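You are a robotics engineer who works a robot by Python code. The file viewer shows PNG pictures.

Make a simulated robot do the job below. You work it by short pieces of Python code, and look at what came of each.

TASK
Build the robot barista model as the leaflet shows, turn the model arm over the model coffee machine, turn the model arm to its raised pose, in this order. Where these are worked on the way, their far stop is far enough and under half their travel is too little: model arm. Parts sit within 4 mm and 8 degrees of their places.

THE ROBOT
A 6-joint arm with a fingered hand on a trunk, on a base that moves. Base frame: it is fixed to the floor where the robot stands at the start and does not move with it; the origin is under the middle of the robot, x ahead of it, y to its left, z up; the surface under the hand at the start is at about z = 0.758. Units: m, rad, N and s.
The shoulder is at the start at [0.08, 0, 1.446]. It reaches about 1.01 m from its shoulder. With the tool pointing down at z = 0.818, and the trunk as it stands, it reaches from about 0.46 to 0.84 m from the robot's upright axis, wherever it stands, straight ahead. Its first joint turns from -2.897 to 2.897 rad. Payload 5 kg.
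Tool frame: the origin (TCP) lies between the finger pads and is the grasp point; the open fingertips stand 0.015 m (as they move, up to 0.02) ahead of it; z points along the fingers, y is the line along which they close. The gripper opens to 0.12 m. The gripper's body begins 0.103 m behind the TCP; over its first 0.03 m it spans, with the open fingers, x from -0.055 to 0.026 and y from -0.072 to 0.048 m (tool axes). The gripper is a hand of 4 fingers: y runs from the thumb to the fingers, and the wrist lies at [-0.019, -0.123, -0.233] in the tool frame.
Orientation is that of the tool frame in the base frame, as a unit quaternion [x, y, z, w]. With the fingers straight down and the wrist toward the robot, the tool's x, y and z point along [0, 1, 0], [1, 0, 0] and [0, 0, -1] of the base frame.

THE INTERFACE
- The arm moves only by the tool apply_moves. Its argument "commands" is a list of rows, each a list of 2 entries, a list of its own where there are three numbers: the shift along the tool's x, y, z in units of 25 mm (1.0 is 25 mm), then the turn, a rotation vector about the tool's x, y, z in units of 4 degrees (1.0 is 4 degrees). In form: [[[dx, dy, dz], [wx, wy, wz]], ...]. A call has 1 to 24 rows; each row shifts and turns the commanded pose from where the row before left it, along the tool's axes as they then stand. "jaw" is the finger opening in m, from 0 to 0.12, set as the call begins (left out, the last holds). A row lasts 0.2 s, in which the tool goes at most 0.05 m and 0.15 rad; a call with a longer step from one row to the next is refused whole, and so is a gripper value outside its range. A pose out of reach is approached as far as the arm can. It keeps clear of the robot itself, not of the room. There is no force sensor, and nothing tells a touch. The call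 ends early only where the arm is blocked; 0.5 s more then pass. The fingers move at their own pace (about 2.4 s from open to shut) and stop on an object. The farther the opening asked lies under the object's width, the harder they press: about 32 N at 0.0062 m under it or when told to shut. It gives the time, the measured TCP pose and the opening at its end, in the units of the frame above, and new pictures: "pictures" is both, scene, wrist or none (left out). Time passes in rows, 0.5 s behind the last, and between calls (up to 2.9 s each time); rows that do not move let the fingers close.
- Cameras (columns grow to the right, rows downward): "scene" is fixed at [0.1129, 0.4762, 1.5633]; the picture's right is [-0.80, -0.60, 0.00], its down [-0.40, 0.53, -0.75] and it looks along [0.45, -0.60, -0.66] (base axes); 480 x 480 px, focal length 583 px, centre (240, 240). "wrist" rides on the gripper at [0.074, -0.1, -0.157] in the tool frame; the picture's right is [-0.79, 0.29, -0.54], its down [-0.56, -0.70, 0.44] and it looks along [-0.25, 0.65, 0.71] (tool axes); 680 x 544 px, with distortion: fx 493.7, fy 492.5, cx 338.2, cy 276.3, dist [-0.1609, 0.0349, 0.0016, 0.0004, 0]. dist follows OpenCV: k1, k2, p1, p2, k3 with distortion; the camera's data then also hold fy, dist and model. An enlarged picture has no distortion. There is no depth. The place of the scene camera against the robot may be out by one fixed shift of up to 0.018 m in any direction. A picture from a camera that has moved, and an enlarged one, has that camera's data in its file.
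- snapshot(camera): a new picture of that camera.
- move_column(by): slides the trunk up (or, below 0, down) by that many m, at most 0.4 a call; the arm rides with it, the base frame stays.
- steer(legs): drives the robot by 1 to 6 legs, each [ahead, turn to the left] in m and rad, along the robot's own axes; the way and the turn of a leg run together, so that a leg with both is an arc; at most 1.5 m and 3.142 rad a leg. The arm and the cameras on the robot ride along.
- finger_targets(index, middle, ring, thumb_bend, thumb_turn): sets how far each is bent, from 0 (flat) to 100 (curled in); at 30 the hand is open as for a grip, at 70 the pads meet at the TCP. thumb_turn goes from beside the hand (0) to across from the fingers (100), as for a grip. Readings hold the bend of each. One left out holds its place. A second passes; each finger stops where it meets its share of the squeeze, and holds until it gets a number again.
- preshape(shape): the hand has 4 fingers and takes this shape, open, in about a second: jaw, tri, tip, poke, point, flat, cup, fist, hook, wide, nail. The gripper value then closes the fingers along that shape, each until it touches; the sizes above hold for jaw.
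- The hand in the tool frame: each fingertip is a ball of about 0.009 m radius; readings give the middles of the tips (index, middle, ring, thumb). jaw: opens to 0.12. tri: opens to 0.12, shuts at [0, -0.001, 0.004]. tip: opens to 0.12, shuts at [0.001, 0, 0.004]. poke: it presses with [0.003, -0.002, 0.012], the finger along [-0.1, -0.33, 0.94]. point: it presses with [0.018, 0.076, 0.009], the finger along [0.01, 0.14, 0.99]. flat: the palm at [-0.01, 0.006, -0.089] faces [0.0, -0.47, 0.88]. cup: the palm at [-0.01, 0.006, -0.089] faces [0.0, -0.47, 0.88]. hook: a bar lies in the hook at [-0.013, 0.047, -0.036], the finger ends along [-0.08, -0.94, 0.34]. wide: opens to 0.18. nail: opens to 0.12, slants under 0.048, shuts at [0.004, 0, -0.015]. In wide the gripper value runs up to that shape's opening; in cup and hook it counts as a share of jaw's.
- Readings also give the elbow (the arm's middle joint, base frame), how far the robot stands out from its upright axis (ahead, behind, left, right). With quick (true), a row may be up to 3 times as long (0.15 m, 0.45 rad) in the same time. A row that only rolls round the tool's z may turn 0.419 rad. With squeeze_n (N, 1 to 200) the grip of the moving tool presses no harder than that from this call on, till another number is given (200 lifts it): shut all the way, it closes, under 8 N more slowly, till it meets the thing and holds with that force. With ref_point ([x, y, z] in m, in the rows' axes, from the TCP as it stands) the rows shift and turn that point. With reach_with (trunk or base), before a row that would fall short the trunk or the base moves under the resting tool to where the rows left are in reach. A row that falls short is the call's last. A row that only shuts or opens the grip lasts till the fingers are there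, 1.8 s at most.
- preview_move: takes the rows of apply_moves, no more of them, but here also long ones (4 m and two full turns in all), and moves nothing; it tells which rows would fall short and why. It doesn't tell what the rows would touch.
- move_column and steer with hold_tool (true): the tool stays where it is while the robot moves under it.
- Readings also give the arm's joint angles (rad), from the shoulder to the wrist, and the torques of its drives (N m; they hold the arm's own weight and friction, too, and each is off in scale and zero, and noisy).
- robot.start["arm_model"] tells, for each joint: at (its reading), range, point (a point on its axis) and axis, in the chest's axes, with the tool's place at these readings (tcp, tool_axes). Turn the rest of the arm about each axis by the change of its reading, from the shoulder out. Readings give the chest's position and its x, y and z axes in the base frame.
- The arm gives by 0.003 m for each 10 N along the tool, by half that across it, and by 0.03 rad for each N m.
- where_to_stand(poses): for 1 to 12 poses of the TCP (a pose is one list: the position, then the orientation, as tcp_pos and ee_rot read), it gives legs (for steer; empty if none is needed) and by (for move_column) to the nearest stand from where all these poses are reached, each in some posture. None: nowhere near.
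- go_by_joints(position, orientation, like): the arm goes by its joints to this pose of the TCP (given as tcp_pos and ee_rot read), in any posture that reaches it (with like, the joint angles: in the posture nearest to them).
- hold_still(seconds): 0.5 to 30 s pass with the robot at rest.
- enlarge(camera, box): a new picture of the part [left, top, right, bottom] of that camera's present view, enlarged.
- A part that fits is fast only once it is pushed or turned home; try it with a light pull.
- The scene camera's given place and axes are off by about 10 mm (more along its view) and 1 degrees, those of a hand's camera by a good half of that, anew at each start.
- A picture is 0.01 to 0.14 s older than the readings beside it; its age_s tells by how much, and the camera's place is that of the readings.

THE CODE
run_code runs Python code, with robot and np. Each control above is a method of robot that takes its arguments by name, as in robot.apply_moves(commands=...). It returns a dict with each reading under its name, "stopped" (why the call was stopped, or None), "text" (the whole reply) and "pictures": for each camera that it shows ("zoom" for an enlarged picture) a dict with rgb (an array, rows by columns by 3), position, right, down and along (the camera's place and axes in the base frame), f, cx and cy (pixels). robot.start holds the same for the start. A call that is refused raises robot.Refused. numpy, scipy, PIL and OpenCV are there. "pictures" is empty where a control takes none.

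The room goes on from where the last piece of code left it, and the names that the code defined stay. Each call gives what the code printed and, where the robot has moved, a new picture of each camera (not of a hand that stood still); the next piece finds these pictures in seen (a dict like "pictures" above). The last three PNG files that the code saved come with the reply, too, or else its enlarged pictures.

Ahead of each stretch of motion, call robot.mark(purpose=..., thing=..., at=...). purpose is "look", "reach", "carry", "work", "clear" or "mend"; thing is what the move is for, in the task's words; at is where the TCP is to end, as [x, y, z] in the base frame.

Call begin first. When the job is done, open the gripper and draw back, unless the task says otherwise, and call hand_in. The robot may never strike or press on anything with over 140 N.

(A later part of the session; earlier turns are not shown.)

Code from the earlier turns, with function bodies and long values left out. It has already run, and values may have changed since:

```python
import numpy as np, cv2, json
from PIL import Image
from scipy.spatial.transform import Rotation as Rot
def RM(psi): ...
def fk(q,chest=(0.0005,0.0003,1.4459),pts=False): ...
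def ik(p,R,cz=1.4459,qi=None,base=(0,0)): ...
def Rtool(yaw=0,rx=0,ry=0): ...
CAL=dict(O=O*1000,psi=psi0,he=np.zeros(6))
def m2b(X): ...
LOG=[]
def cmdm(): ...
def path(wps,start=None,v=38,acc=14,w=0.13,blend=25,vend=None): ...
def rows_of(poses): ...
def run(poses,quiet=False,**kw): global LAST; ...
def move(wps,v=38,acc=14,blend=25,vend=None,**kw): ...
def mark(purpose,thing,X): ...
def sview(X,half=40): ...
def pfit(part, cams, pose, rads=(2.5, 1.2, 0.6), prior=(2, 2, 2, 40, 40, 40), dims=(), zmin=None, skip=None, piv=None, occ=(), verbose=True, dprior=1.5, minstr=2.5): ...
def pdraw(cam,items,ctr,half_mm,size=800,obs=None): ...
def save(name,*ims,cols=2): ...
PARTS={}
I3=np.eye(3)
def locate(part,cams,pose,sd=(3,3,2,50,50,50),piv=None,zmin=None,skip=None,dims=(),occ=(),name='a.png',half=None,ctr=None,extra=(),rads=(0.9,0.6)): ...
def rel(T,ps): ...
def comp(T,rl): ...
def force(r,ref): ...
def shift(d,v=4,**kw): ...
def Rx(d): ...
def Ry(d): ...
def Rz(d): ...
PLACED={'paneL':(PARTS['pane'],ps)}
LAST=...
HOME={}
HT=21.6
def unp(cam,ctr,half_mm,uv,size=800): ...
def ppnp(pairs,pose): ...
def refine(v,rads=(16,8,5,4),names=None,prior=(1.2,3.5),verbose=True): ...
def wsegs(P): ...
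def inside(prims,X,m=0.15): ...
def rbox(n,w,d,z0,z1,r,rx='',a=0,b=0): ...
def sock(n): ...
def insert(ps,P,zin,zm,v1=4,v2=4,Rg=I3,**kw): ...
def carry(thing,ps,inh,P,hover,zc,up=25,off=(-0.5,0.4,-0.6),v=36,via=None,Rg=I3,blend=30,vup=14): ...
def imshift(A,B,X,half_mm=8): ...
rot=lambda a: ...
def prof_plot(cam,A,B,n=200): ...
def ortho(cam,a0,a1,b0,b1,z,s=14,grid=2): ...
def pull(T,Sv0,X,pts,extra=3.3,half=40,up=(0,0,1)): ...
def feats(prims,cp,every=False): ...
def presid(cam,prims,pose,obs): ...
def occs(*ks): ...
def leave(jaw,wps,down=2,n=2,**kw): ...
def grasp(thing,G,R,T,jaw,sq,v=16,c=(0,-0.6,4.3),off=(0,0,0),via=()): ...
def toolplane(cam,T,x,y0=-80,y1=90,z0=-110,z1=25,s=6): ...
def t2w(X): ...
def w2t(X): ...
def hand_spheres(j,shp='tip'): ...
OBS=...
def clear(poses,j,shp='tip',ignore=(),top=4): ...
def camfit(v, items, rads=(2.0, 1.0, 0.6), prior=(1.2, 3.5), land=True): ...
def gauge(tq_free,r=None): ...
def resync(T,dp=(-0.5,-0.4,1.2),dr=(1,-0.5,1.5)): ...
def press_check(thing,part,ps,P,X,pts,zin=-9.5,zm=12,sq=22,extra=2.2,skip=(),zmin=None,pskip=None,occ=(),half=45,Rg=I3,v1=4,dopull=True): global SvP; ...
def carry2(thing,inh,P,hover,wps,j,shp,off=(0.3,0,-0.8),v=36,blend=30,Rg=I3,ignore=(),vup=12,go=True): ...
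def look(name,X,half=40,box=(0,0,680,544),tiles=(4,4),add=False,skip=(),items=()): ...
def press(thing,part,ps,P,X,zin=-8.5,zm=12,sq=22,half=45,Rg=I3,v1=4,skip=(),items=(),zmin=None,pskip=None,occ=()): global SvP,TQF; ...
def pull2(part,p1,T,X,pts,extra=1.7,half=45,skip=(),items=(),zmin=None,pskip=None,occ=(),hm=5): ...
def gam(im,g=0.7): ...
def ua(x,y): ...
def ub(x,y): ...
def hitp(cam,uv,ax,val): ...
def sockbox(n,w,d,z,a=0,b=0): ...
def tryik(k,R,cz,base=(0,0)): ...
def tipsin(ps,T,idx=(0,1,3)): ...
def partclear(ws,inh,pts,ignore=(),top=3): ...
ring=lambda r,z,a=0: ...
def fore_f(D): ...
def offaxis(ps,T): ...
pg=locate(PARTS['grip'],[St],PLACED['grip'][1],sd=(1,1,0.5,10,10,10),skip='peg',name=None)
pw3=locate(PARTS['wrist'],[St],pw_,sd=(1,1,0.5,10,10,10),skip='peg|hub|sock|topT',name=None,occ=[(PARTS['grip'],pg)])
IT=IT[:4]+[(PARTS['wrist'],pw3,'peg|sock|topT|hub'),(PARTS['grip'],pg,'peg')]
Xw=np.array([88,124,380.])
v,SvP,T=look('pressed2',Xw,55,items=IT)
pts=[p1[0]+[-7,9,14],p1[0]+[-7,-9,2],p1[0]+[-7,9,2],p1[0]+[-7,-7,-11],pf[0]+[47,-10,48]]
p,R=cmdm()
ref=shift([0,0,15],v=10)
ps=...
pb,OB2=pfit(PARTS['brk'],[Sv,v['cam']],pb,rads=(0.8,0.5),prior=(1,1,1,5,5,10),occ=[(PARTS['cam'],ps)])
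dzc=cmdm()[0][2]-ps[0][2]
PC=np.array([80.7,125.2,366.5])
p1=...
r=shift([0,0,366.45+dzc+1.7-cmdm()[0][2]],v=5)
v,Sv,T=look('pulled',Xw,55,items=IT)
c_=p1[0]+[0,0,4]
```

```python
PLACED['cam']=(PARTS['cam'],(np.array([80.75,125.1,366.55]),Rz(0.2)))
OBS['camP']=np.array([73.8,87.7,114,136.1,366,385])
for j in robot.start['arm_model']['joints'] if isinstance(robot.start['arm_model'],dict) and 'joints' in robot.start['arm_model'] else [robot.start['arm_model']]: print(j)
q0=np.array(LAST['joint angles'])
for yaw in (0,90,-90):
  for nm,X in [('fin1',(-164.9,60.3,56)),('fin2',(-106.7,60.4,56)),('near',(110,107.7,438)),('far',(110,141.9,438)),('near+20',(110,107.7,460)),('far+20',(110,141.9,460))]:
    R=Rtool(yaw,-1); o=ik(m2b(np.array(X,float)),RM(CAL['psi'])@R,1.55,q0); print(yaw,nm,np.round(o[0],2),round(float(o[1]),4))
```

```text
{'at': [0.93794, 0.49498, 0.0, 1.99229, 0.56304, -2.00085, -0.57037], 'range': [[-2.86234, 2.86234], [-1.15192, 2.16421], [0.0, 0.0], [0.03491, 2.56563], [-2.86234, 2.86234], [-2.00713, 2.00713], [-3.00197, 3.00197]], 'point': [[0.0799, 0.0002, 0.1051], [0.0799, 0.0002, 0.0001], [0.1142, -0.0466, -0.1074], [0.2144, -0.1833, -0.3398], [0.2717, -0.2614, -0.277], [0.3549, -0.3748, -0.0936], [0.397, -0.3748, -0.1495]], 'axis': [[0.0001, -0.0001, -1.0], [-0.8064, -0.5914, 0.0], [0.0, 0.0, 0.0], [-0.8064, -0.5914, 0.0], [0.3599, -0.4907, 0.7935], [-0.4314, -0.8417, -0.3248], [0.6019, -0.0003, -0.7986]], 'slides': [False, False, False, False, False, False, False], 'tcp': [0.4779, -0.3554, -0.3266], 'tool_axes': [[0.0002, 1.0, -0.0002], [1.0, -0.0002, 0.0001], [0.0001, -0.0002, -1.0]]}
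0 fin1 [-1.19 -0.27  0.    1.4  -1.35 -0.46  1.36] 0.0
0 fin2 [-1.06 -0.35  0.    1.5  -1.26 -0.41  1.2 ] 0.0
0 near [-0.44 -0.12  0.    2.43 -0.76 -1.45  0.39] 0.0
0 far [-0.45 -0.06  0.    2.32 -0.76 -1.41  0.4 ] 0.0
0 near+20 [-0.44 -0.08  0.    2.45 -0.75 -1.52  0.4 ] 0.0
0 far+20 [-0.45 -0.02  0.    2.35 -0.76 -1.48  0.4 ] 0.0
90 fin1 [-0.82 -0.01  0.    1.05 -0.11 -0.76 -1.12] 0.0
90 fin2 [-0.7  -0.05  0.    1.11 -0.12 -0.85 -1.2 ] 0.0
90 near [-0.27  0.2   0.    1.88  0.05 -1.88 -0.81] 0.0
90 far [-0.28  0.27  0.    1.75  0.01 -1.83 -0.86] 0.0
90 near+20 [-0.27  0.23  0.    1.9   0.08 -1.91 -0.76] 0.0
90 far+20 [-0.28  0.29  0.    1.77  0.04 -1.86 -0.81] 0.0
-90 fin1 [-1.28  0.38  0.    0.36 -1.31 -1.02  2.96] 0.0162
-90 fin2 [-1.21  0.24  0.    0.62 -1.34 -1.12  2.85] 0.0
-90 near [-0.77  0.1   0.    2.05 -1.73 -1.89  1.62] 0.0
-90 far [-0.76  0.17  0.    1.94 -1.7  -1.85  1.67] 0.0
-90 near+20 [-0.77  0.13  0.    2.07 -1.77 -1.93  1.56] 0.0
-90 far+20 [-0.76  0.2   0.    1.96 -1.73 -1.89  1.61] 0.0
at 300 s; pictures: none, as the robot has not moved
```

```python
q0=np.array(robot.start['arm_model']['at'])
qn=np.array(LAST['joint angles']); print(fk(qn,np.array(LAST['chest position']))[0],LAST['tcp_pos'])
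for yaw in (0,90,-90):
  for nm,X in [('fin1',(-164.9,60.3,56)),('fin2',(-106.7,60.4,56)),('near',(110,107.7,438)),('far',(110,141.9,438)),('near+20',(110,107.7,460)),('far+20',(110,141.9,460))]:
    R=Rtool(yaw,-1); o=ik(m2b(np.array(X,float)),RM(CAL['psi'])@R,1.55,qn); print(yaw,nm,np.round(o[0],2),round(float(o[1]),4))
```

```text
[ 0.5734 -0.1203  1.1239] [0.5728, -0.1186, 1.1229]
0 fin1 [-0.39  0.08  0.    1.25 -0.52 -0.84  0.9 ] 0.0
0 fin2 [-0.26 -0.    0.    1.34 -0.44 -0.79  0.73] 0.0
0 near [ 0.37  0.22  0.    2.27  0.07 -1.83 -0.07] 0.0
0 far [ 0.36  0.29  0.    2.17  0.06 -1.8  -0.07] 0.0
0 near+20 [ 0.37  0.27  0.    2.3   0.07 -1.9  -0.06] 0.0
0 far+20 [ 0.36  0.33  0.    2.19  0.07 -1.86 -0.06] 0.0
90 fin1 [-0.02  0.33  0.    0.89  0.71 -1.14 -1.58] 0.0
90 fin2 [ 0.11  0.29  0.    0.95  0.7  -1.23 -1.66] 0.0
90 near [ 0.54  0.44  0.    1.73  0.85 -2.01 -1.33] 0.0798
90 far [ 0.52  0.55  0.    1.58  0.83 -2.01 -1.36] 0.0655
90 near+20 [ 0.54  0.46  0.    1.76  0.88 -2.01 -1.29] 0.0904
90 far+20 [ 0.52  0.56  0.    1.6   0.85 -2.01 -1.32] 0.0763
-90 fin1 [-0.48  0.73  0.    0.21 -0.48 -1.4   2.49] 0.0162
-90 fin2 [-0.4   0.58  0.    0.47 -0.51 -1.5   2.38] 0.0
-90 near [ 0.04  0.31  0.    1.93 -0.86 -2.01  1.24] 0.0763
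-90 far [ 0.05  0.41  0.    1.8  -0.84 -2.01  1.26] 0.0662
-90 near+20 [ 0.04  0.33  0.    1.96 -0.89 -2.01  1.2 ] 0.0865
-90 far+20 [ 0.05  0.42  0.    1.83 -0.87 -2.01  1.22] 0.0764
at 300 s; pictures: none, as the robot has not moved
```

```python
last=None
for c0_,c1_,r_ in LOG:
    if r_['opening']<0.0175 and r_.get('shape')=='tip':
        ft=np.array(r_['fingertips'])*1000; s=(round(r_['opening']*1000,1),ft[0].round(1).tolist(),ft[3].round(1).tolist(),r_['bend'])
        Rm=RM(CAL['psi']).T@c1_
        if s!=last: print(round(r_['clock']),s,'tilt',np.degrees(np.arcsin(Rm[2,1])).round(1),np.degrees(np.arcsin(Rm[2,0])).round(1))
        last=s
print(set(r_.get('shape') for _,_,r_ in LOG))
for c0_,c1_,r_ in LOG:
    if r_['opening']<0.013 and r_.get('shape')!='tip':
        ft=np.array(r_['fingertips'])*1000; print(round(r_['clock']),r_.get('shape'),round(r_['opening']*1000,1),ft.round(1).tolist())
```

```text
131 (16.2, [2.1, 15.9, 5.8], [0.2, -18.9, 2.5], [64.0, 97.0, 99.0, 64.0, 100.0]) tilt 1.0 -10.0
138 (0.0, [2.5, 7.7, 6.2], [-0.1, -10.5, 3.0], [67.0, 93.0, 95.0, 69.0, 100.0]) tilt 6.9 -9.1
157 (16.2, [2.1, 14.5, 4.3], [1.9, -18.9, 3.1], [65.0, 100.0, 100.0, 63.0, 100.0]) tilt -0.4 63.2
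288 (16.1, [1.2, 17.4, 5.9], [-1.5, -21.5, 3.7], [63.0, 93.0, 95.0, 63.0, 100.0]) tilt 0.9 -15.1
292 (15.6, [2.4, 16.1, 5.8], [1.4, -20.7, 2.6], [64.0, 100.0, 100.0, 63.0, 100.0]) tilt 1.0 -13.9
294 (15.0, [2.8, 15.6, 4.9], [-1.5, -19.2, 2.9], [65.0, 100.0, 100.0, 64.0, 100.0]) tilt 1.4 -14.8
295 (15.6, [5.6, 15.0, 5.5], [1.5, -19.0, 3.7], [65.0, 100.0, 100.0, 63.0, 100.0]) tilt 1.4 -14.8
296 (14.9, [5.6, 15.0, 5.5], [2.5, -18.6, 2.7], [65.0, 100.0, 100.0, 63.0, 100.0]) tilt 1.4 -14.8
297 (14.9, [2.6, 15.0, 5.3], [1.8, -20.1, 2.9], [65.0, 100.0, 100.0, 63.0, 100.0]) tilt 1.4 -14.8
297 (14.9, [1.7, 16.3, 5.3], [1.8, -20.1, 2.9], [64.0, 100.0, 100.0, 63.0, 100.0]) tilt 1.4 -14.8
299 (15.3, [1.9, 14.9, 5.2], [0.3, -18.7, 3.0], [65.0, 100.0, 100.0, 63.0, 100.0]) tilt 1.2 -15.1
300 (14.2, [1.9, 14.9, 5.2], [0.4, -19.9, 2.9], [65.0, 100.0, 100.0, 64.0, 100.0]) tilt 1.2 -15.1
{'tip', 'tri'}
8 tri 0.1 [[17.7, 5.2, 3.6], [-8.2, 5.8, 2.8], [-33.4, -9.5, -71.6], [1.6, -10.9, 3.0]]
11 tri 0.1 [[10.1, 7.2, 5.3], [-8.6, 6.2, 4.1], [-33.0, -4.4, -77.8], [0.9, -10.5, 3.7]]
12 tri 0.1 [[10.1, 7.2, 5.3], [-8.6, 6.2, 4.1], [-33.0, -4.4, -77.8], [0.9, -10.5, 3.7]]
13 tri 0.1 [[15.2, 5.0, 5.3], [-14.9, 6.1, 3.8], [-33.0, -4.4, -77.8], [2.7, -10.8, 2.7]]
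14 tri 0.1 [[11.6, 6.9, 4.6], [-9.8, 6.3, 3.9], [-33.0, -4.4, -77.8], [2.7, -9.7, 2.7]]
15 tri 0.1 [[11.6, 6.9, 4.6], [-12.4, 7.1, 4.3], [-33.0, -4.4, -77.8], [2.3, -10.8, 2.0]]
21 tri 1.6 [[7.9, 5.4, 4.8], [-15.3, 6.8, 2.4], [-32.9, -8.1, -70.9], [-0.9, -10.5, 1.9]]
25 tri 0.2 [[10.5, 5.5, 5.1], [-8.8, 6.0, 2.4], [-32.3, -5.4, -77.4], [0.5, -10.7, 2.1]]
26 tri 1.1 [[7.1, 7.3, 4.7], [-10.8, 6.0, 3.5], [-32.3, -5.4, -77.4], [-1.4, -10.3, 2.4]]
26 tri 1.1 [[8.4, 7.5, 5.2], [-15.8, 5.4, 3.4], [-32.3, -5.4, -77.4], [-0.3, -11.3, 1.4]]
29 tri 1.0 [[11.2, 4.7, 4.6], [-10.7, 7.1, 4.6], [-32.3, -5.4, -77.4], [-0.3, -11.4, 3.5]]
29 tri 1.0 [[11.2, 4.7, 4.6], [-10.7, 7.1, 4.6], [-32.3, -5.4, -77.4], [-0.3, -11.4, 3.5]]
30 tri 0.0 [[11.2, 4.7, 4.6], [-9.9, 6.9, 4.4], [-32.3, -5.4, -77.4], [0.1, -10.4, 3.8]]
31 tri 0.0 [[11.2, 4.7, 4.6], [-9.9, 6.9, 4.4], [-32.3, -5.4, -77.4], [0.1, -10.4, 3.8]]
82 tri 12.2 [[11.9, 11.5, 5.5], [-10.8, 15.7, 4.2], [-33.1, -4.7, -77.8], [0.1, -15.7, 3.3]]
83 tri 11.6 [[12.0, 11.7, 5.1], [-10.8, 15.7, 4.2], [-33.1, -4.7, -77.8], [0.1, -15.7, 3.3]]
84 tri 12.7 [[12.0, 11.7, 5.1], [-12.4, 16.6, 3.6], [-33.1, -4.7, -77.8], [0.1, -15.7, 3.3]]
187 tri 3.0 [[11.4, 9.1, 5.2], [-11.3, 9.5, 4.4], [-33.6, -8.0, -72.8], [0.2, -11.5, 3.3]]
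190 tri 2.8 [[11.4, 9.1, 5.2], [-11.3, 9.5, 4.4], [-33.2, -4.6, -76.9], [0.2, -11.5, 3.3]]
192 tri 2.1 [[11.9, 7.9, 4.8], [-12.3, 9.1, 4.2], [-33.2, -4.6, -76.9], [0.2, -11.5, 3.3]]
193 tri 2.1 [[11.9, 7.9, 4.8], [-11.7, 9.4, 4.1], [-33.2, -4.6, -76.9], [0.2, -11.5, 3.3]]
194 tri 2.0 [[11.9, 7.9, 4.8], [-11.7, 9.4, 4.1], [-33.2, -4.6, -76.9], [0.2, -11.5, 3.3]]
196 tri 2.0 [[11.9, 7.9, 4.8], [-11.7, 9.4, 4.1], [-33.2, -4.6, -76.9], [0.2, -11.5, 3.3]]
197 tri 1.9 [[11.9, 7.9, 4.8], [-11.7, 9.4, 4.1], [-33.2, -4.6, -76.9], [0.2, -11.5, 3.3]]
at 300 s; pictures: none, as the robot has not moved
```

```python
RF=Ry(-6)@Rtool(0,-3); CF=np.array([1.3,-1.6,4.3])
G=HOME['fin2']+[0,0,30.5]; pt=G-RF@CF; p,R=cmdm()
wps=[(p+[-32,-2,6],R),(np.array([-35,110,350.]),RF),(np.array([-112,66,200.]),RF),(pt+[-3,0,34],RF,22)]
ws=path(wps,start=(p-[0,0,1.7],R),v=42,blend=45); clear(ws,34,'tip',top=8)
qn=np.array(LAST['joint angles'])
for w_ in ws[::3]+[(pt,RF)]:
    o=ik(m2b(w_[0]),RM(CAL['psi'])@w_[1],1.55,qn); print(w_[0].round(0),np.round(o[0],2),round(o[1],4))
clear([(pt,RF)],20,'tip',top=6)
```

```text
clearance [('camP', (2.7, 'thumb', 0)), ('brk', (10.0, 'thumb', 0)), ('wrist', (17.8, 'thumb', 0)), ('gripP', (18.8, 'thumb', 0)), ('fore2', (24.2, 'thumb', 0)), ('fin2T', (24.3, 'thumb', 15)), ('lever', (27.8, 'ring', 15)), ('fore1', (48.6, 'index', 3))] rows 16
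[ 68. 129. 383.] [ 0.1   0.16  0.    2.13 -0.28 -1.63 -0.09] 0.0
[ 10. 120. 371.] [-0.01  0.14  0.    2.12 -0.3  -1.61  0.07] 0.0
[-53. 100. 314.] [-0.15  0.05  0.    2.04 -0.33 -1.47  0.29] 0.0
[-100.   73.  222.] [-0.29 -0.01  0.    1.84 -0.43 -1.26  0.52] 0.0
[-110.   64.  142.] [-0.33 -0.02  0.    1.61 -0.5  -1.07  0.67] 0.0
[-109.   62.   91.] [-0.33 -0.01  0.    1.44 -0.55 -0.94  0.76] 0.0
[-106.   62.   57.] [-0.32  0.02  0.    1.31 -0.59 -0.84  0.83] 0.0
  clearance [('fin2T', (4.2, 'thumb', 0)), ('lever', (14.4, 'palm', 0)), ('trayL', (21.5, 'thumb', 0)), ('table', (43.1, 'thumb', 0)), ('fin1T', (44.2, 'index', 0)), ('column', (85.4, 'palm', 0))] rows 1
at 300 s; pictures: none, as the robot has not moved
```

```python
mark('reach','black finger',pt)
r=run([(p-[0,0,1.7],R)]*2+ws,jaw=0.036)
v,Sv,T=look('fin2_hover',G,40)
ps=locate(PARTS['fin'],[v['cam']],(HOME['fin2'],I3),sd=(2,2,0.3,5,5,40),zmin=HT,skip='peg',name=None)
St=sview(np.array([100,125,385.]),62)
pg2=locate(PARTS['grip'],[St],pg,sd=(1,1,0.5,10,10,10),skip='peg',name=None,occ=[PLACED['cam']])
pc2=locate(PARTS['cam'],[St],PLACED['cam'][1],sd=(0.5,0.5,1,10,10,20),skip='peg',name=None)
save('a.png',pdraw(St,[(PARTS['grip'],pg2),(PARTS['cam'],pc2)],np.array([100,125,380.]),50),pdraw(v['cam'],[(PARTS['fin'],ps)],G-[0,0,10],45))
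z_=robot.enlarge(camera='scene',box=[270,110,350,190]); Image.fromarray(z_['pictures']['zoom']['rgb']).resize((960,960),Image.LANCZOS).save('b.png')
```

```text
t=304.0 stop=None tcp=[-107.7   59.8   95.3] err=[ 1.1 -2.   4.7] rerr=[ 4.  1. -1.] open=36.5 chest=1.5498 q=[-0.33, -0.014, 0.0, 1.457, -0.548, -0.942, 0.757]
   tips [[0.5, 27.5, 4.7], [-10.8, -5.0, -56.5], [-33.0, -7.1, -65.7], [0.2, -28.3, 4.0]] tq [0.35, 11.86, -0.08, 9.51, -1.17, 1.09, 0.11]
fin2_hover n 37 med 0.37 bad {'rkT.l': -2.4, 'tlT.r#0': 2.2, 'tlT.r#2': 1.6} dp [-0.1   0.88 -0.45] dr [ 0.8 -0.8 -1.2] sd [0.08 0.03 0.09 0.19 0.19 0.23]
  tool vis [-107.47   60.98   93.81] vs cmd [ 1.4  -0.79  3.22] [ 2.8 -1.7  1.1] vs read [ 0.3  1.2 -1.5]
  search [  0.   -0.1  -0.2  -1.4   4.1 -10.4] score 0.58
  n 10 med mm 0.12 bad {'bodyT.r': -0.6}
  pose [-106.57   60.35   21.2 ] rot deg [-0.13 -0.06 -0.28] sd [0.17 0.17 0.28] [0.17 0.22 0.58] {}
  search [ 0.   0.2 -0.1  4.5 -1.4  4.3] score 0.56
  n 16 med mm 0.08 bad {'s2T.r': 0.5}
  pose [109.84 124.87 382.46] rot deg [ 0.12 -0.25 -0.26] sd [0.42 0.5  0.35] [0.15 0.31 0.2 ] {}
  search [-0.   0.1  0.2  5.6 -2.6  9.7] score 0.59
  n 11 med mm 0.06 bad {}
  pose [ 80.79 125.05 366.77] rot deg [ 0.27 -0.21  0.78] sd [0.3  0.38 0.29] [0.46 0.5  0.73] {}
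at 304 s; pictures: scene, wrist, a.png, b.png
```

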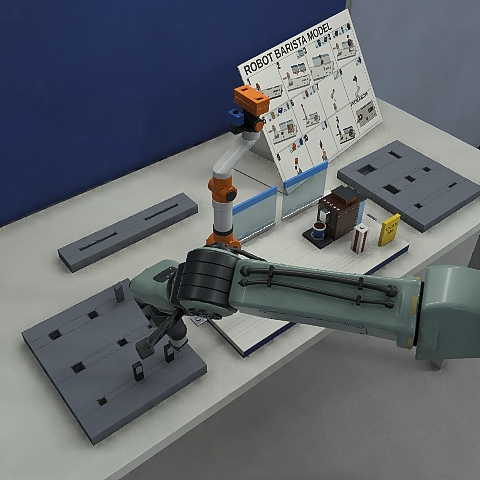

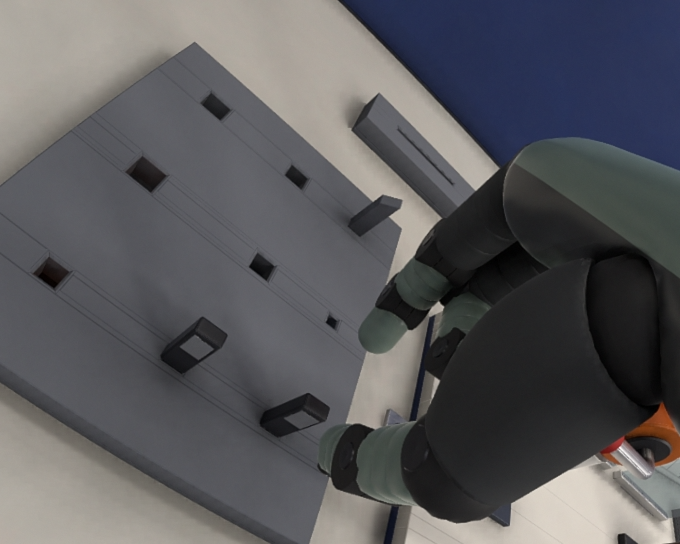

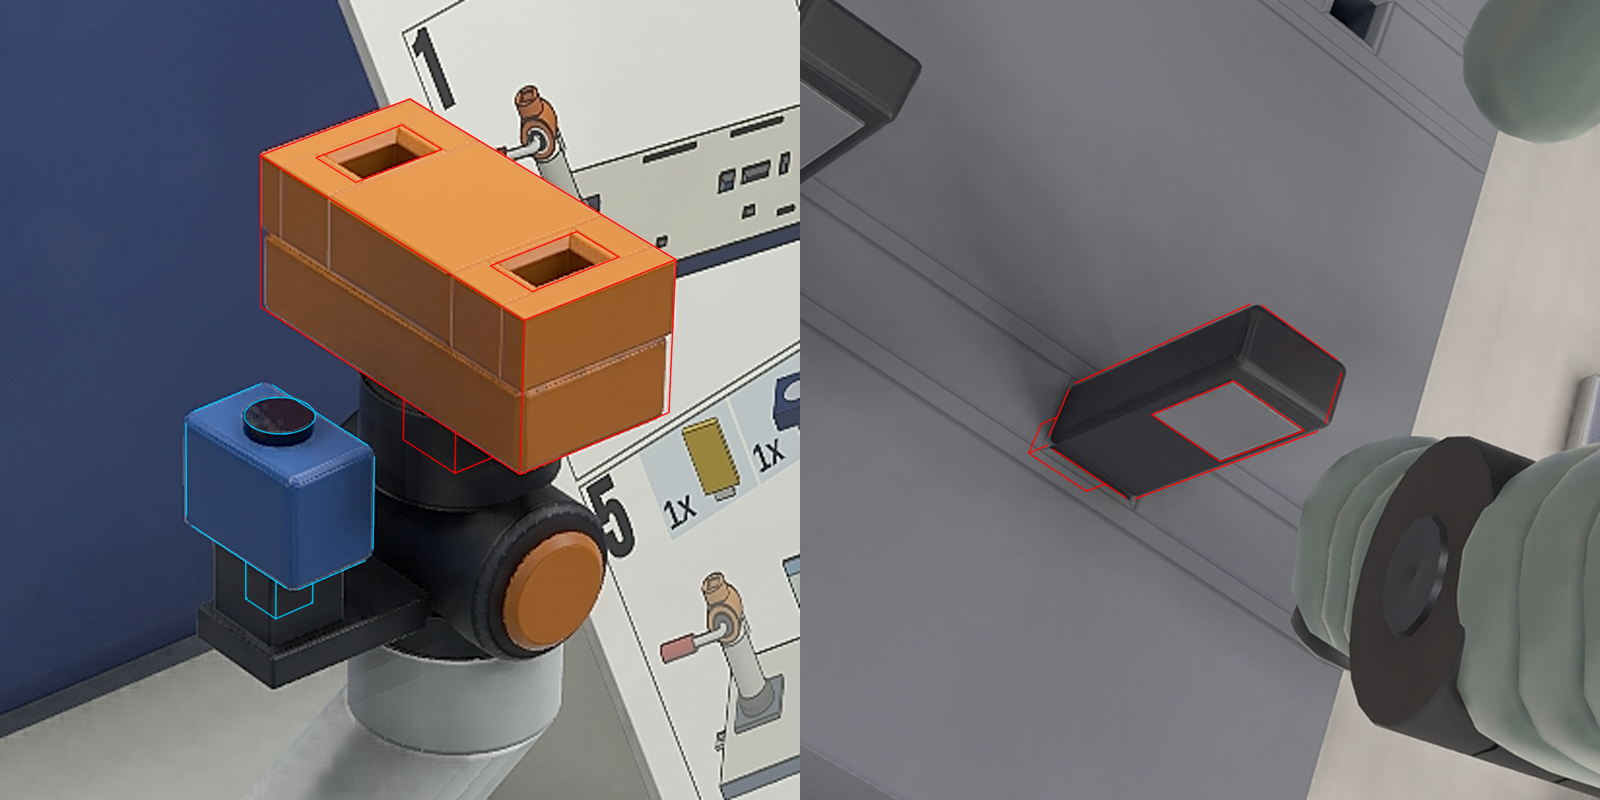

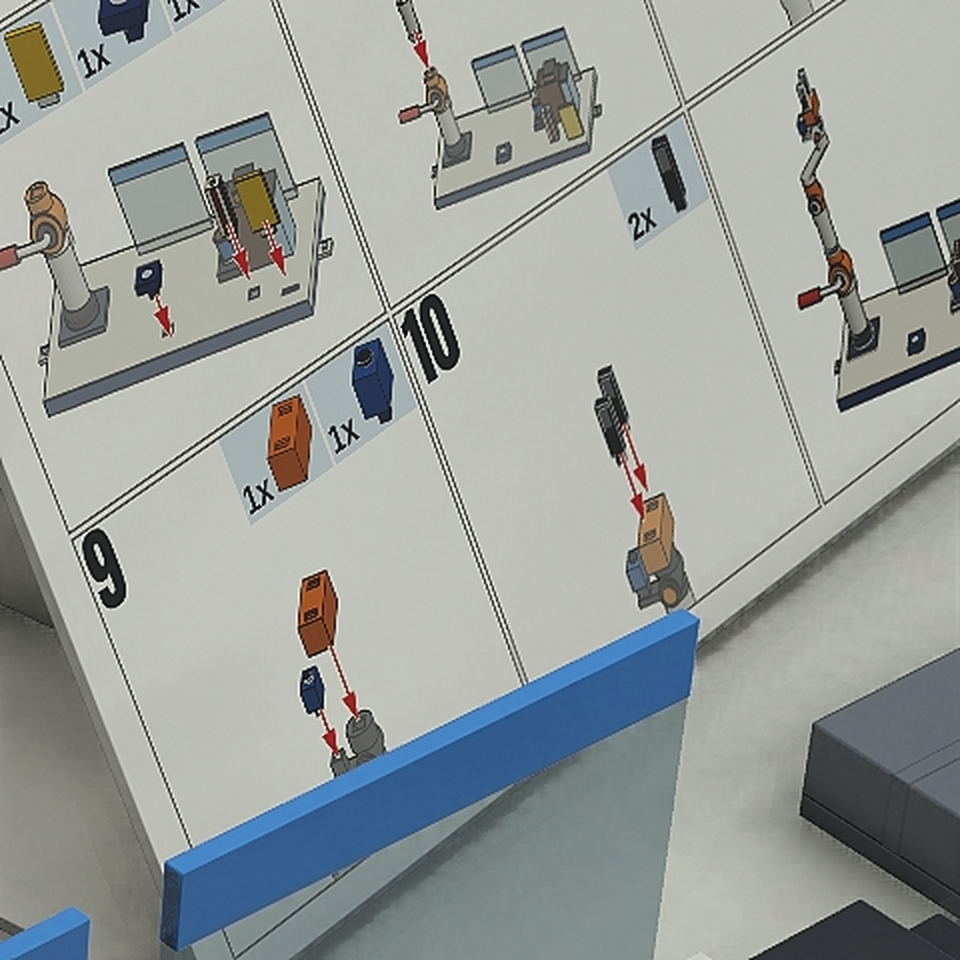

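```python
PLACED['cam']=(PARTS['cam'],pc2); pg=pg2; PLACED['grip']=(PARTS['grip'],pg)
G=ps[0]+[0,0,30.3]
r=grasp('black finger',G,RF,T,0.018,14,c=CF,v=12)
v,Sv,T=look('fin2_held',G,40)
ps=locate(PARTS['fin'],[v['cam']],ps,sd=(1,1,0.5,20,20,40),zmin=HT,skip='peg',name=None); print(tipsin(ps,T,(0,3)))
INH=rel(T,ps); print(INH[0].round(2))
save('a.png',*[pdraw(c,[(PARTS['fin'],ps)],G-[0,0,5],40) for c in (Sv,v['cam'])])
```

```text
t=305.3 stop=None tcp=[-107.3   61.3   57.3] err=[-0.2 -1.2  4.5] rerr=[ 7. -4.  3.] open=19.4 chest=1.5498 q=[-0.328, 0.017, 0.0, 1.307, -0.599, -0.841, 0.838]
   tips [[3.9, 11.2, 1.4], [-11.4, -4.0, -58.7], [-32.4, -8.2, -68.0], [1.5, -11.8, 1.0]] tq [0.67, 12.51, -0.39, 8.81, -1.01, 1.08, 0.0]
t=306.0 stop=None tcp=[-107.1   61.3   57.6] err=[ 0.  -1.2  4.8] rerr=[ 9. -1.  3.] open=12.0 chest=1.5498 q=[-0.326, 0.017, 0.0, 1.307, -0.599, -0.841, 0.838]
   tips [[3.0, 10.0, 3.8], [-11.0, -3.7, -65.4], [-32.8, -7.9, -74.1], [-0.3, -10.7, 1.9]] tq [-0.05, 11.83, -0.9, 9.18, -1.03, 0.8, 0.08]
fin2_held n 36 med 0.39 bad {'rkT.f#0': 1.7, 'rkT.f#1': 1.9, 'rkT.l': -2.0} dp [ 0.78  1.05 -1.16] dr [2.  1.6 0.1] sd [0.13 0.03 0.06 0.18 0.42 0.24]
  tool vis [-107.5    62.57   55.97] vs cmd [-0.37  0.06  3.2 ] [ 8.3 -2.2  3.1] vs read [-0.4  1.3 -1.6]
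  search [  0.   -0.3   0.3 -50.1   6.2 -14.1] score 0.23
  n 5 med mm 0.04 bad {}
  pose [-106.44   59.75   21.47] rot deg [-4.39 -0.77 -1.25] sd [0.25 0.28 0.45] [0.4  0.42 1.1 ] {}
[[-3.6, 10.5, 31.9], [0.1, -10.2, 31.3]]
[ 2.57 -4.81 34.2 ]
at 306 s; pictures: scene, wrist, a.png
```

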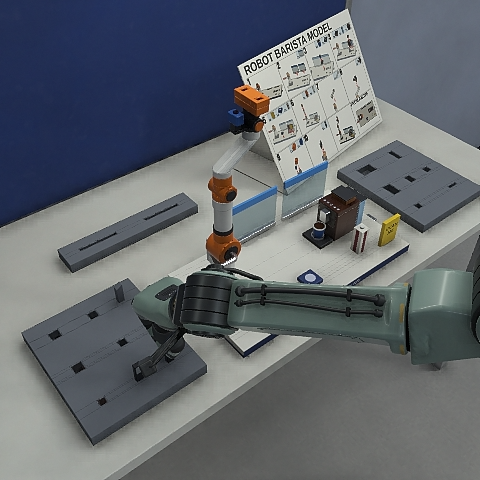

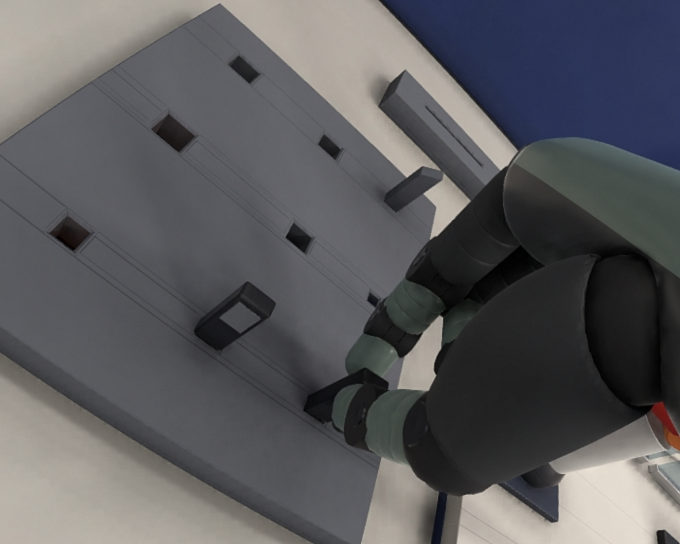

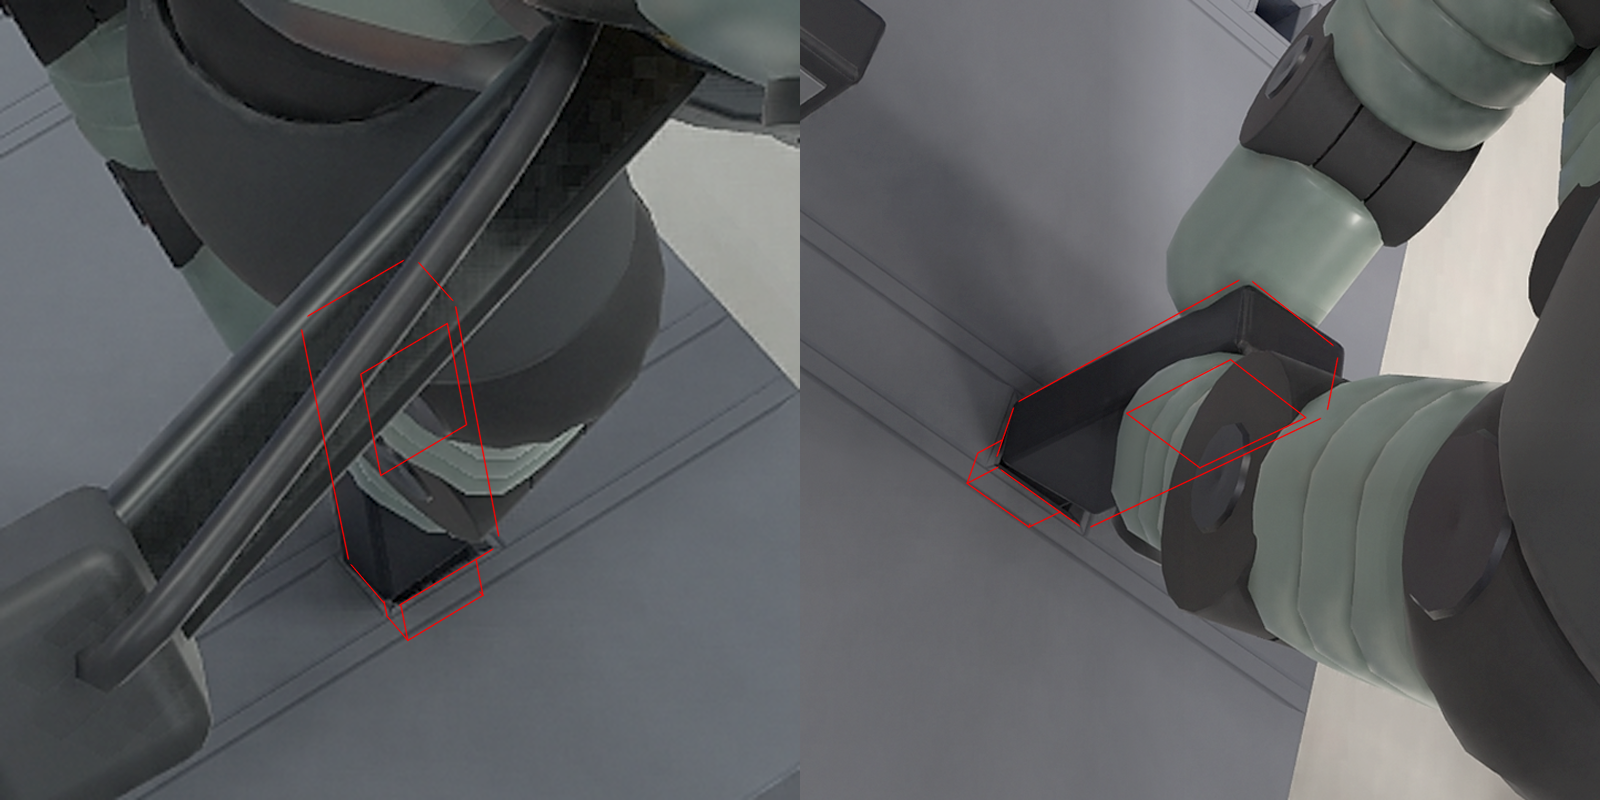

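```python
for c0_,c1_,r_ in LOG[-3:]: print(r_['clock'],r_['opening'],r_['bend'],(np.array(r_['fingertips'])*1000).round(1).tolist(),r_['shape'])
print(LAST['text'])
save('a.png',pdraw(v['cam'],[],G+[0,0,10],45),pdraw(Sv,[],G+[0,0,10],60))
```

```text
304.0 0.0365 [57.0, 93.0, 95.0, 58.0, 100.0] [[0.5, 27.5, 4.7], [-10.8, -5.0, -56.5], [-33.0, -7.1, -65.7], [0.2, -28.3, 4.0]] tip
305.3 0.0194 [70.0, 95.0, 97.0, 64.0, 100.0] [[3.9, 11.2, 1.4], [-11.4, -4.0, -58.7], [-32.4, -8.2, -68.0], [1.5, -11.8, 1.0]] tip
306.0 0.012 [70.0, 98.0, 100.0, 67.0, 100.0] [[3.0, 10.0, 3.8], [-11.0, -3.7, -65.4], [-32.8, -7.9, -74.1], [-0.3, -10.7, 1.9]] tip
clock: 306.0
tcp_pos: [0.5565, 0.0792, 0.798]
ee_rot: [0.788, 0.613, -0.023, 0.055]
opening: 0.012
shape: tip
bend: [70.0, 98.0, 100.0, 67.0, 100.0]
fingertips: [[0.003, 0.01, 0.0038], [-0.011, -0.0037, -0.0654], [-0.0328, -0.0079, -0.0741], [-0.0003, -0.0107, 0.0019]]
joint angles: [-0.326, 0.017, 0.0, 1.307, -0.599, -0.841, 0.838]
joint torques: [-0.05, 11.83, -0.9, 9.18, -1.03, 0.8, 0.08]
elbow: [0.123, 0.012, 1.146]
joints allow a turn about the tool's z of: [1.396, -2.269]
trunk travel left (down, up): [-0.83, 0.01]
robot x, y, heading: [0.0013, -0.0019, -0.002]
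stands out: [0.606, 0.296, 0.338, 0.338]
chest position: [-0.0011, -0.0001, 1.5498]
chest axes: [[1.0, 0.0, 0.0001], [0.0, 1.0, 0.0], [-0.0001, 0.0, 1.0]]
at 306 s; pictures: a.png
```

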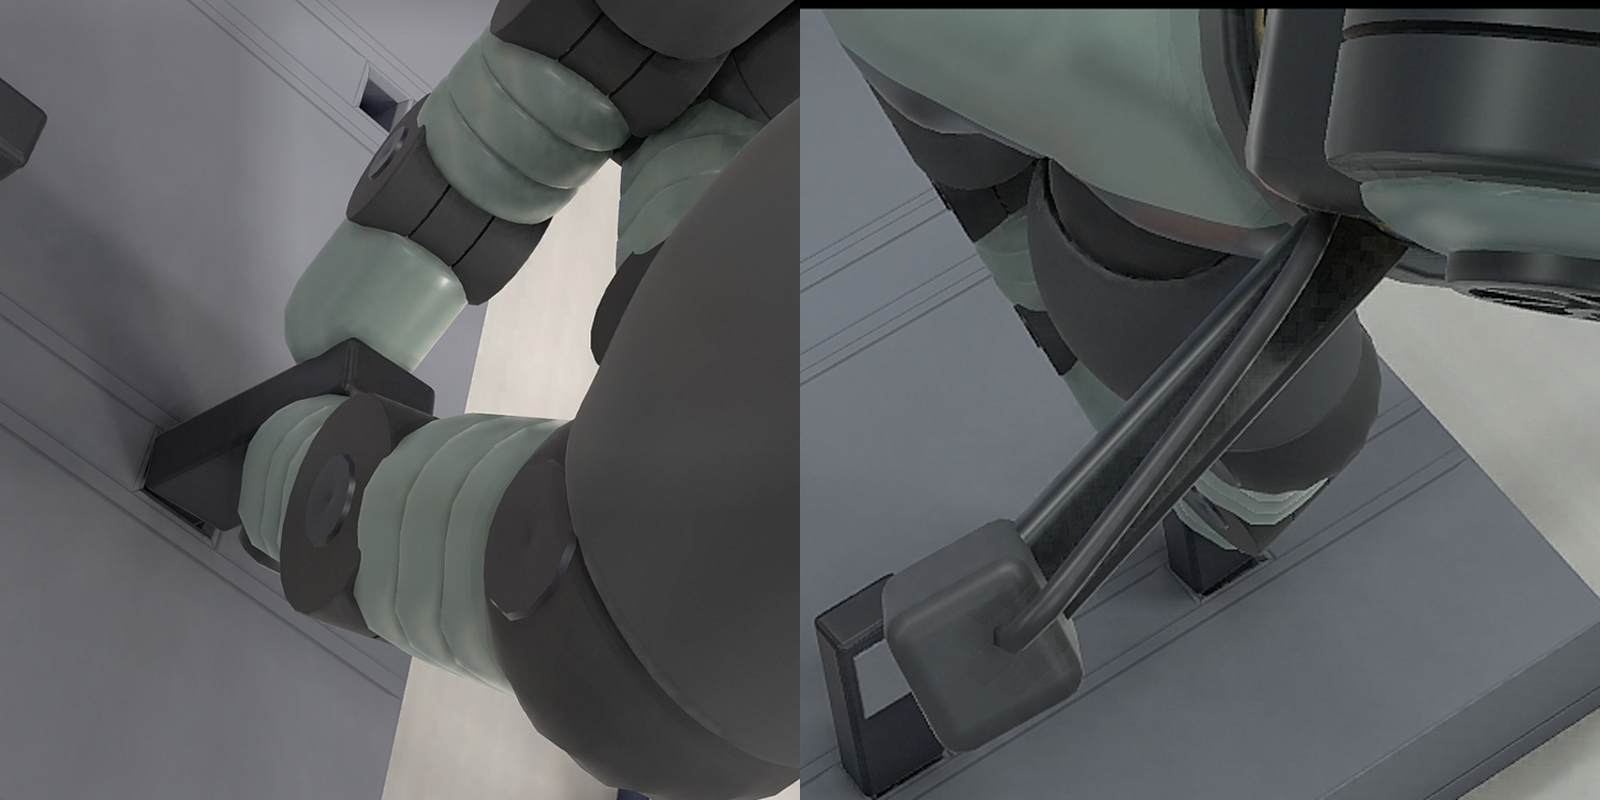

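```python
SN=pg[0]+pg[1]@[0,-17.1,21.05]; SF=pg[0]+pg[1]@[0,17.1,21.05]; print(SN.round(2),SF.round(2))
p,R=cmdm(); OBS.pop('fin2T',None)
fpts=[(x,y,z) for x in(-7,7) for y in(-4.4,4.4) for z in(0,38)]+[(x,y,-11) for x in(-5,5) for y in(-2.5,2.5)]
wp=[(p+[-2,0,40],0,13),((-100,70,215),0.4),((10,100,425),1),((90,110,468),1,24)]
ws=carry2('black finger',INH,SN,17,wp,10,'tip',off=(-0.8,2.0,-1.5),blend=40,go=False,Rg=Rz(-0.3)); partclear(ws[3:],INH,fpts,top=4)
print(np.array([w_[0] for w_ in ws]).round(0).tolist()); print(robot.preview_move(commands=rows_of(ws[:24]))['text'])
o=ik(m2b(ws[-1][0]),RM(CAL['psi'])@ws[-1][1],1.55,qn); print(o)
```

```text
[109.67 107.73 403.47] [109.82 141.93 403.54]
  clearance [('lever', (27.4, 'ring', 0)), ('gripP', (35.6, 'thumb', 17)), ('fin1T', (50.1, 'index', 0)), ('camP', (54.3, 'index', 13))] rows 18
  part clearance [('gripP', (4.3, 16)), ('camP', (25.4, 12)), ('wrist', (26.5, 16)), ('brk', (39.4, 12))]
[[-108.0, 63.0, 64.0], [-108.0, 63.0, 77.0], [-109.0, 63.0, 96.0], [-107.0, 64.0, 116.0], [-105.0, 66.0, 146.0], [-103.0, 68.0, 179.0], [-98.0, 70.0, 209.0], [-88.0, 73.0, 237.0], [-74.0, 77.0, 265.0], [-58.0, 81.0, 295.0], [-42.0, 86.0, 326.0], [-26.0, 90.0, 356.0], [-10.0, 94.0, 386.0], [6.0, 98.0, 411.0], [27.0, 102.0, 432.0], [49.0, 105.0, 446.0], [70.0, 107.0, 457.0], [86.0, 109.0, 465.0], [100.0, 110.0, 460.0], [108.0, 110.0, 454.0]]
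every row is in reach
fingertips at the last pose, as now bent (base frame): [[0.557, -0.142, 1.193], [0.533, -0.144, 1.261], [0.523, -0.163, 1.271], [0.536, -0.139, 1.193]]
(array([ 0.3143,  0.1726,  0.    ,  2.3465, -0.0151, -1.7342, -0.1184]), np.float64(2.477556344516723e-10))
at 306 s; pictures: scene, wrist
```

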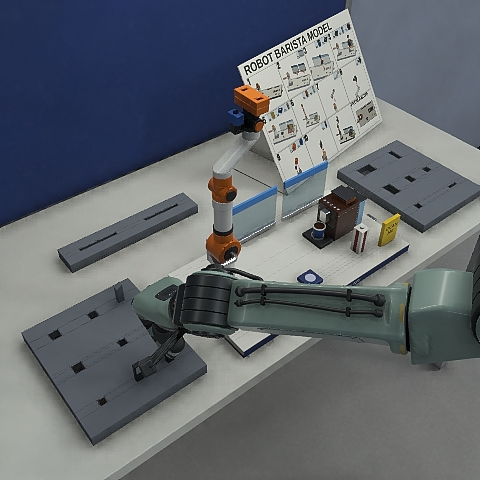

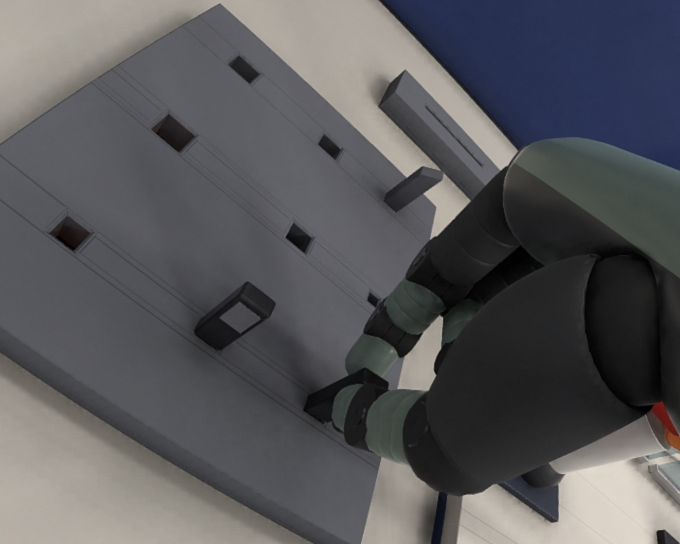

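```python
mark('carry','black finger',ws[-1][0]-[0,0,17])
r=move([(p+[-1,0,28],R)],v=13,vend=8)
v,Sv,T=look('fin2_lift',G+[0,0,20],40)
ps=locate(PARTS['fin'],[v['cam']],comp(T,INH),sd=(1,1.5,1,60,50,50),name=None); print(tipsin(ps,T,(0,3)))
INH1=rel(T,ps); print(INH1[0].round(2),LAST['bend'])
save('a.png',*[pdraw(c,[(PARTS['fin'],ps)],G+[0,0,18],40) for c in (Sv,v['cam'])])
```

```text
t=307.1 stop=None tcp=[-109.1   59.9   83.1] err=[-1.  -2.6  2.3] rerr=[ 7. -4.  3.] open=10.7 chest=1.5498 q=[-0.332, -0.007, 0.0, 1.417, -0.562, -0.915, 0.782]
   tips [[3.0, 10.0, 3.8], [-11.2, -2.5, -68.9], [-33.1, -5.2, -78.1], [-0.3, -10.7, 1.9]] tq [0.27, 12.84, -0.53, 9.07, -0.91, 0.86, 0.0]
fin2_lift n 39 med 0.41 bad {'plateT.b#0': 1.8, 'plateT.l#3': -1.5, 'rkT.f#0': 1.6, 'rkT.l': -2.3, 'trB.l': 1.6} dp [-0.09 -0.35 -1.6 ] dr [ 0.4 -0.1 -0.2] sd [0.07 0.03 0.07 0.18 0.18 0.2 ]
  tool vis [-108.42   60.66   82.42] vs cmd [-0.29 -1.85  1.65] [ 7.9 -3.5  2.4] vs read [ 0.7  0.8 -0.7]
  search [ 0.5  0.9  0.2 21.1 22.5 96.7] score 0.24
  n 8 med mm 0.04 bad {'pegV.bl': 0.5}
  pose [-106.92   58.71   48.2 ] rot deg [-3.27  0.16  5.2 ] sd [0.42 0.47 0.76] [0.39 0.39 0.87] {}
[[-3.2, 10.7, 31.3], [-1.9, -10.3, 31.2]]
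[ 2.15 -3.91 34.01] [70.0, 100.0, 100.0, 67.0, 100.0]
at 307 s; pictures: scene, wrist, a.png
```

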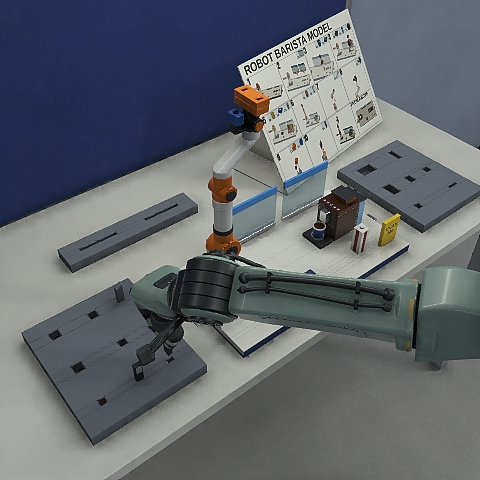

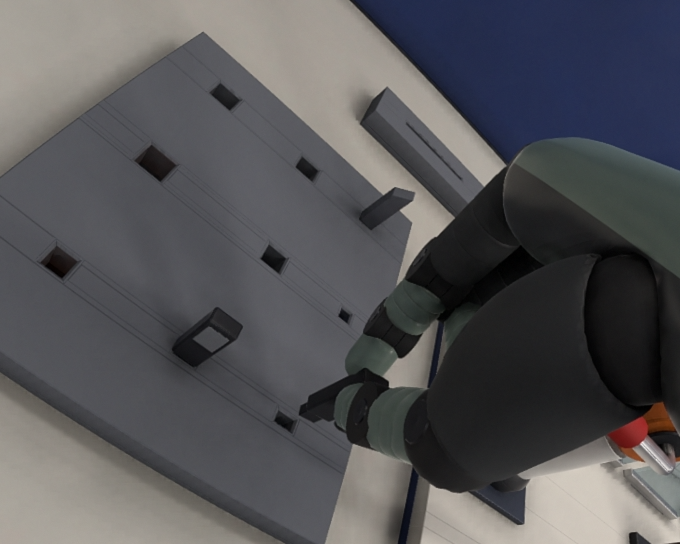

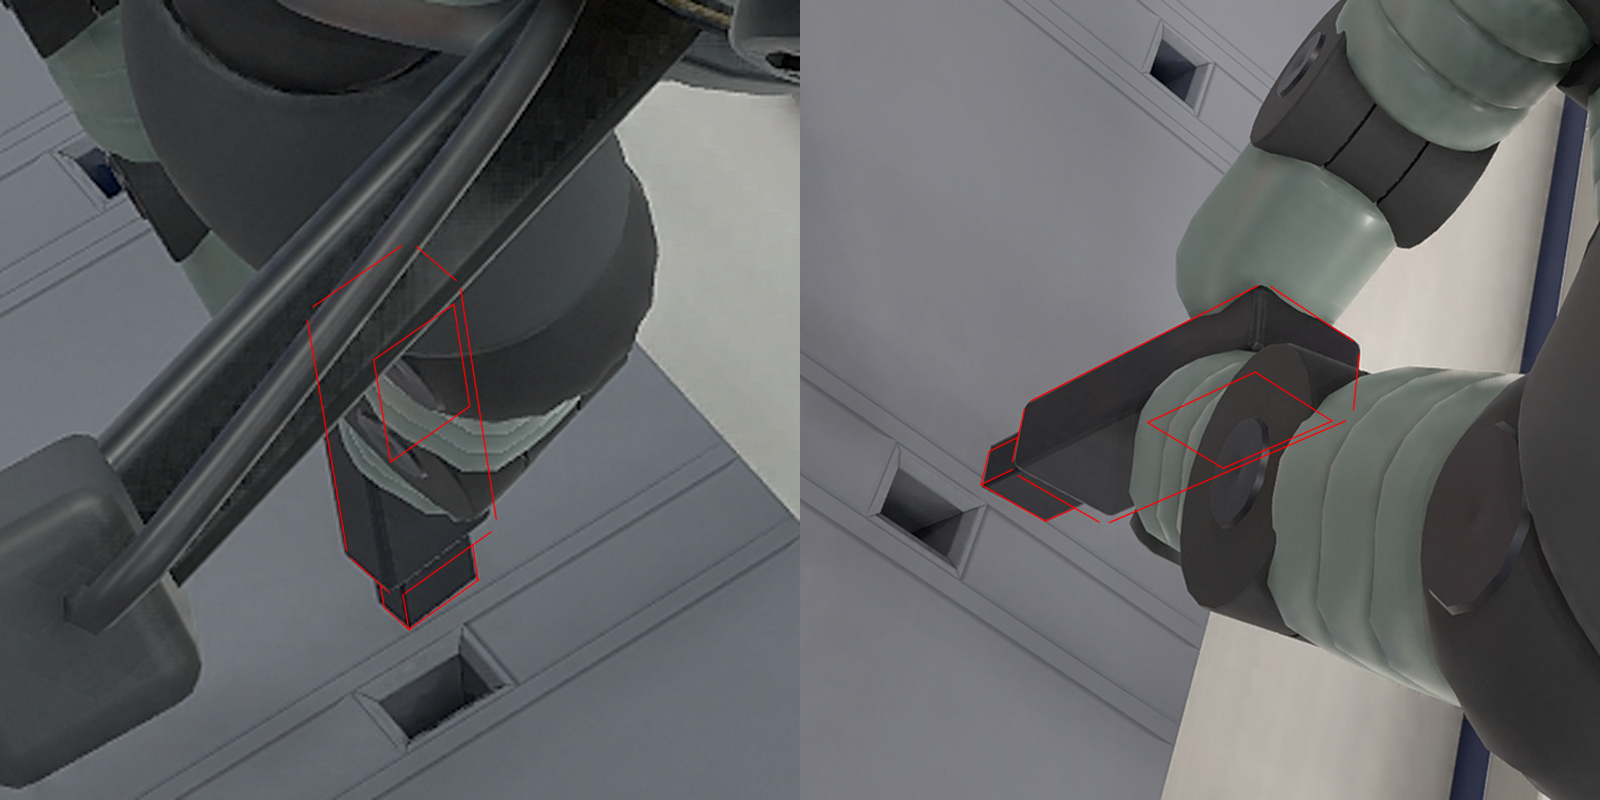

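```python
PARTS['fin']['d'].update(d=7.0,pw=10,pd=5,ph=8.4,r=1.0)
ps,OB=pfit(PARTS['fin'],[v['cam'],Sv],(ps[0],Rot.from_rotvec(np.radians([-3.3,0,3])).as_matrix()),rads=(1.3,0.8,0.5),prior=(1.5,1.5,1,40,40,60),dims=('w','d','pw','pd','ph','h'),skip=['gp','gp|bodyT|bodyV.fr|bodyV.br'],dprior=0.8); print(tipsin(ps,T,(0,3)))
save('a.png',*[pdraw(c,[(PARTS['fin'],ps)],G+[0,0,10],30,obs=o) for c,o in zip((v['cam'],Sv),OB)])
```

```text
n 10 med mm 0.01 bad {}
  n 7 med mm 0.07 bad {}
  pose [-107.26   58.74   49.18] rot deg [-2.38 -0.7   7.88] sd [0.26 0.29 0.45] [0.89 0.81 0.96] {'w': (13.89, 0.22), 'd': (7.57, 0.21), 'pw': (8.79, 0.19), 'pd': (5.04, 0.17), 'ph': (8.41, 0.32), 'h': (37.58, 0.55)}
[[-1.8, 11.3, 30.2], [-1.5, -9.8, 30.4]]
at 307 s; pictures: a.png
```

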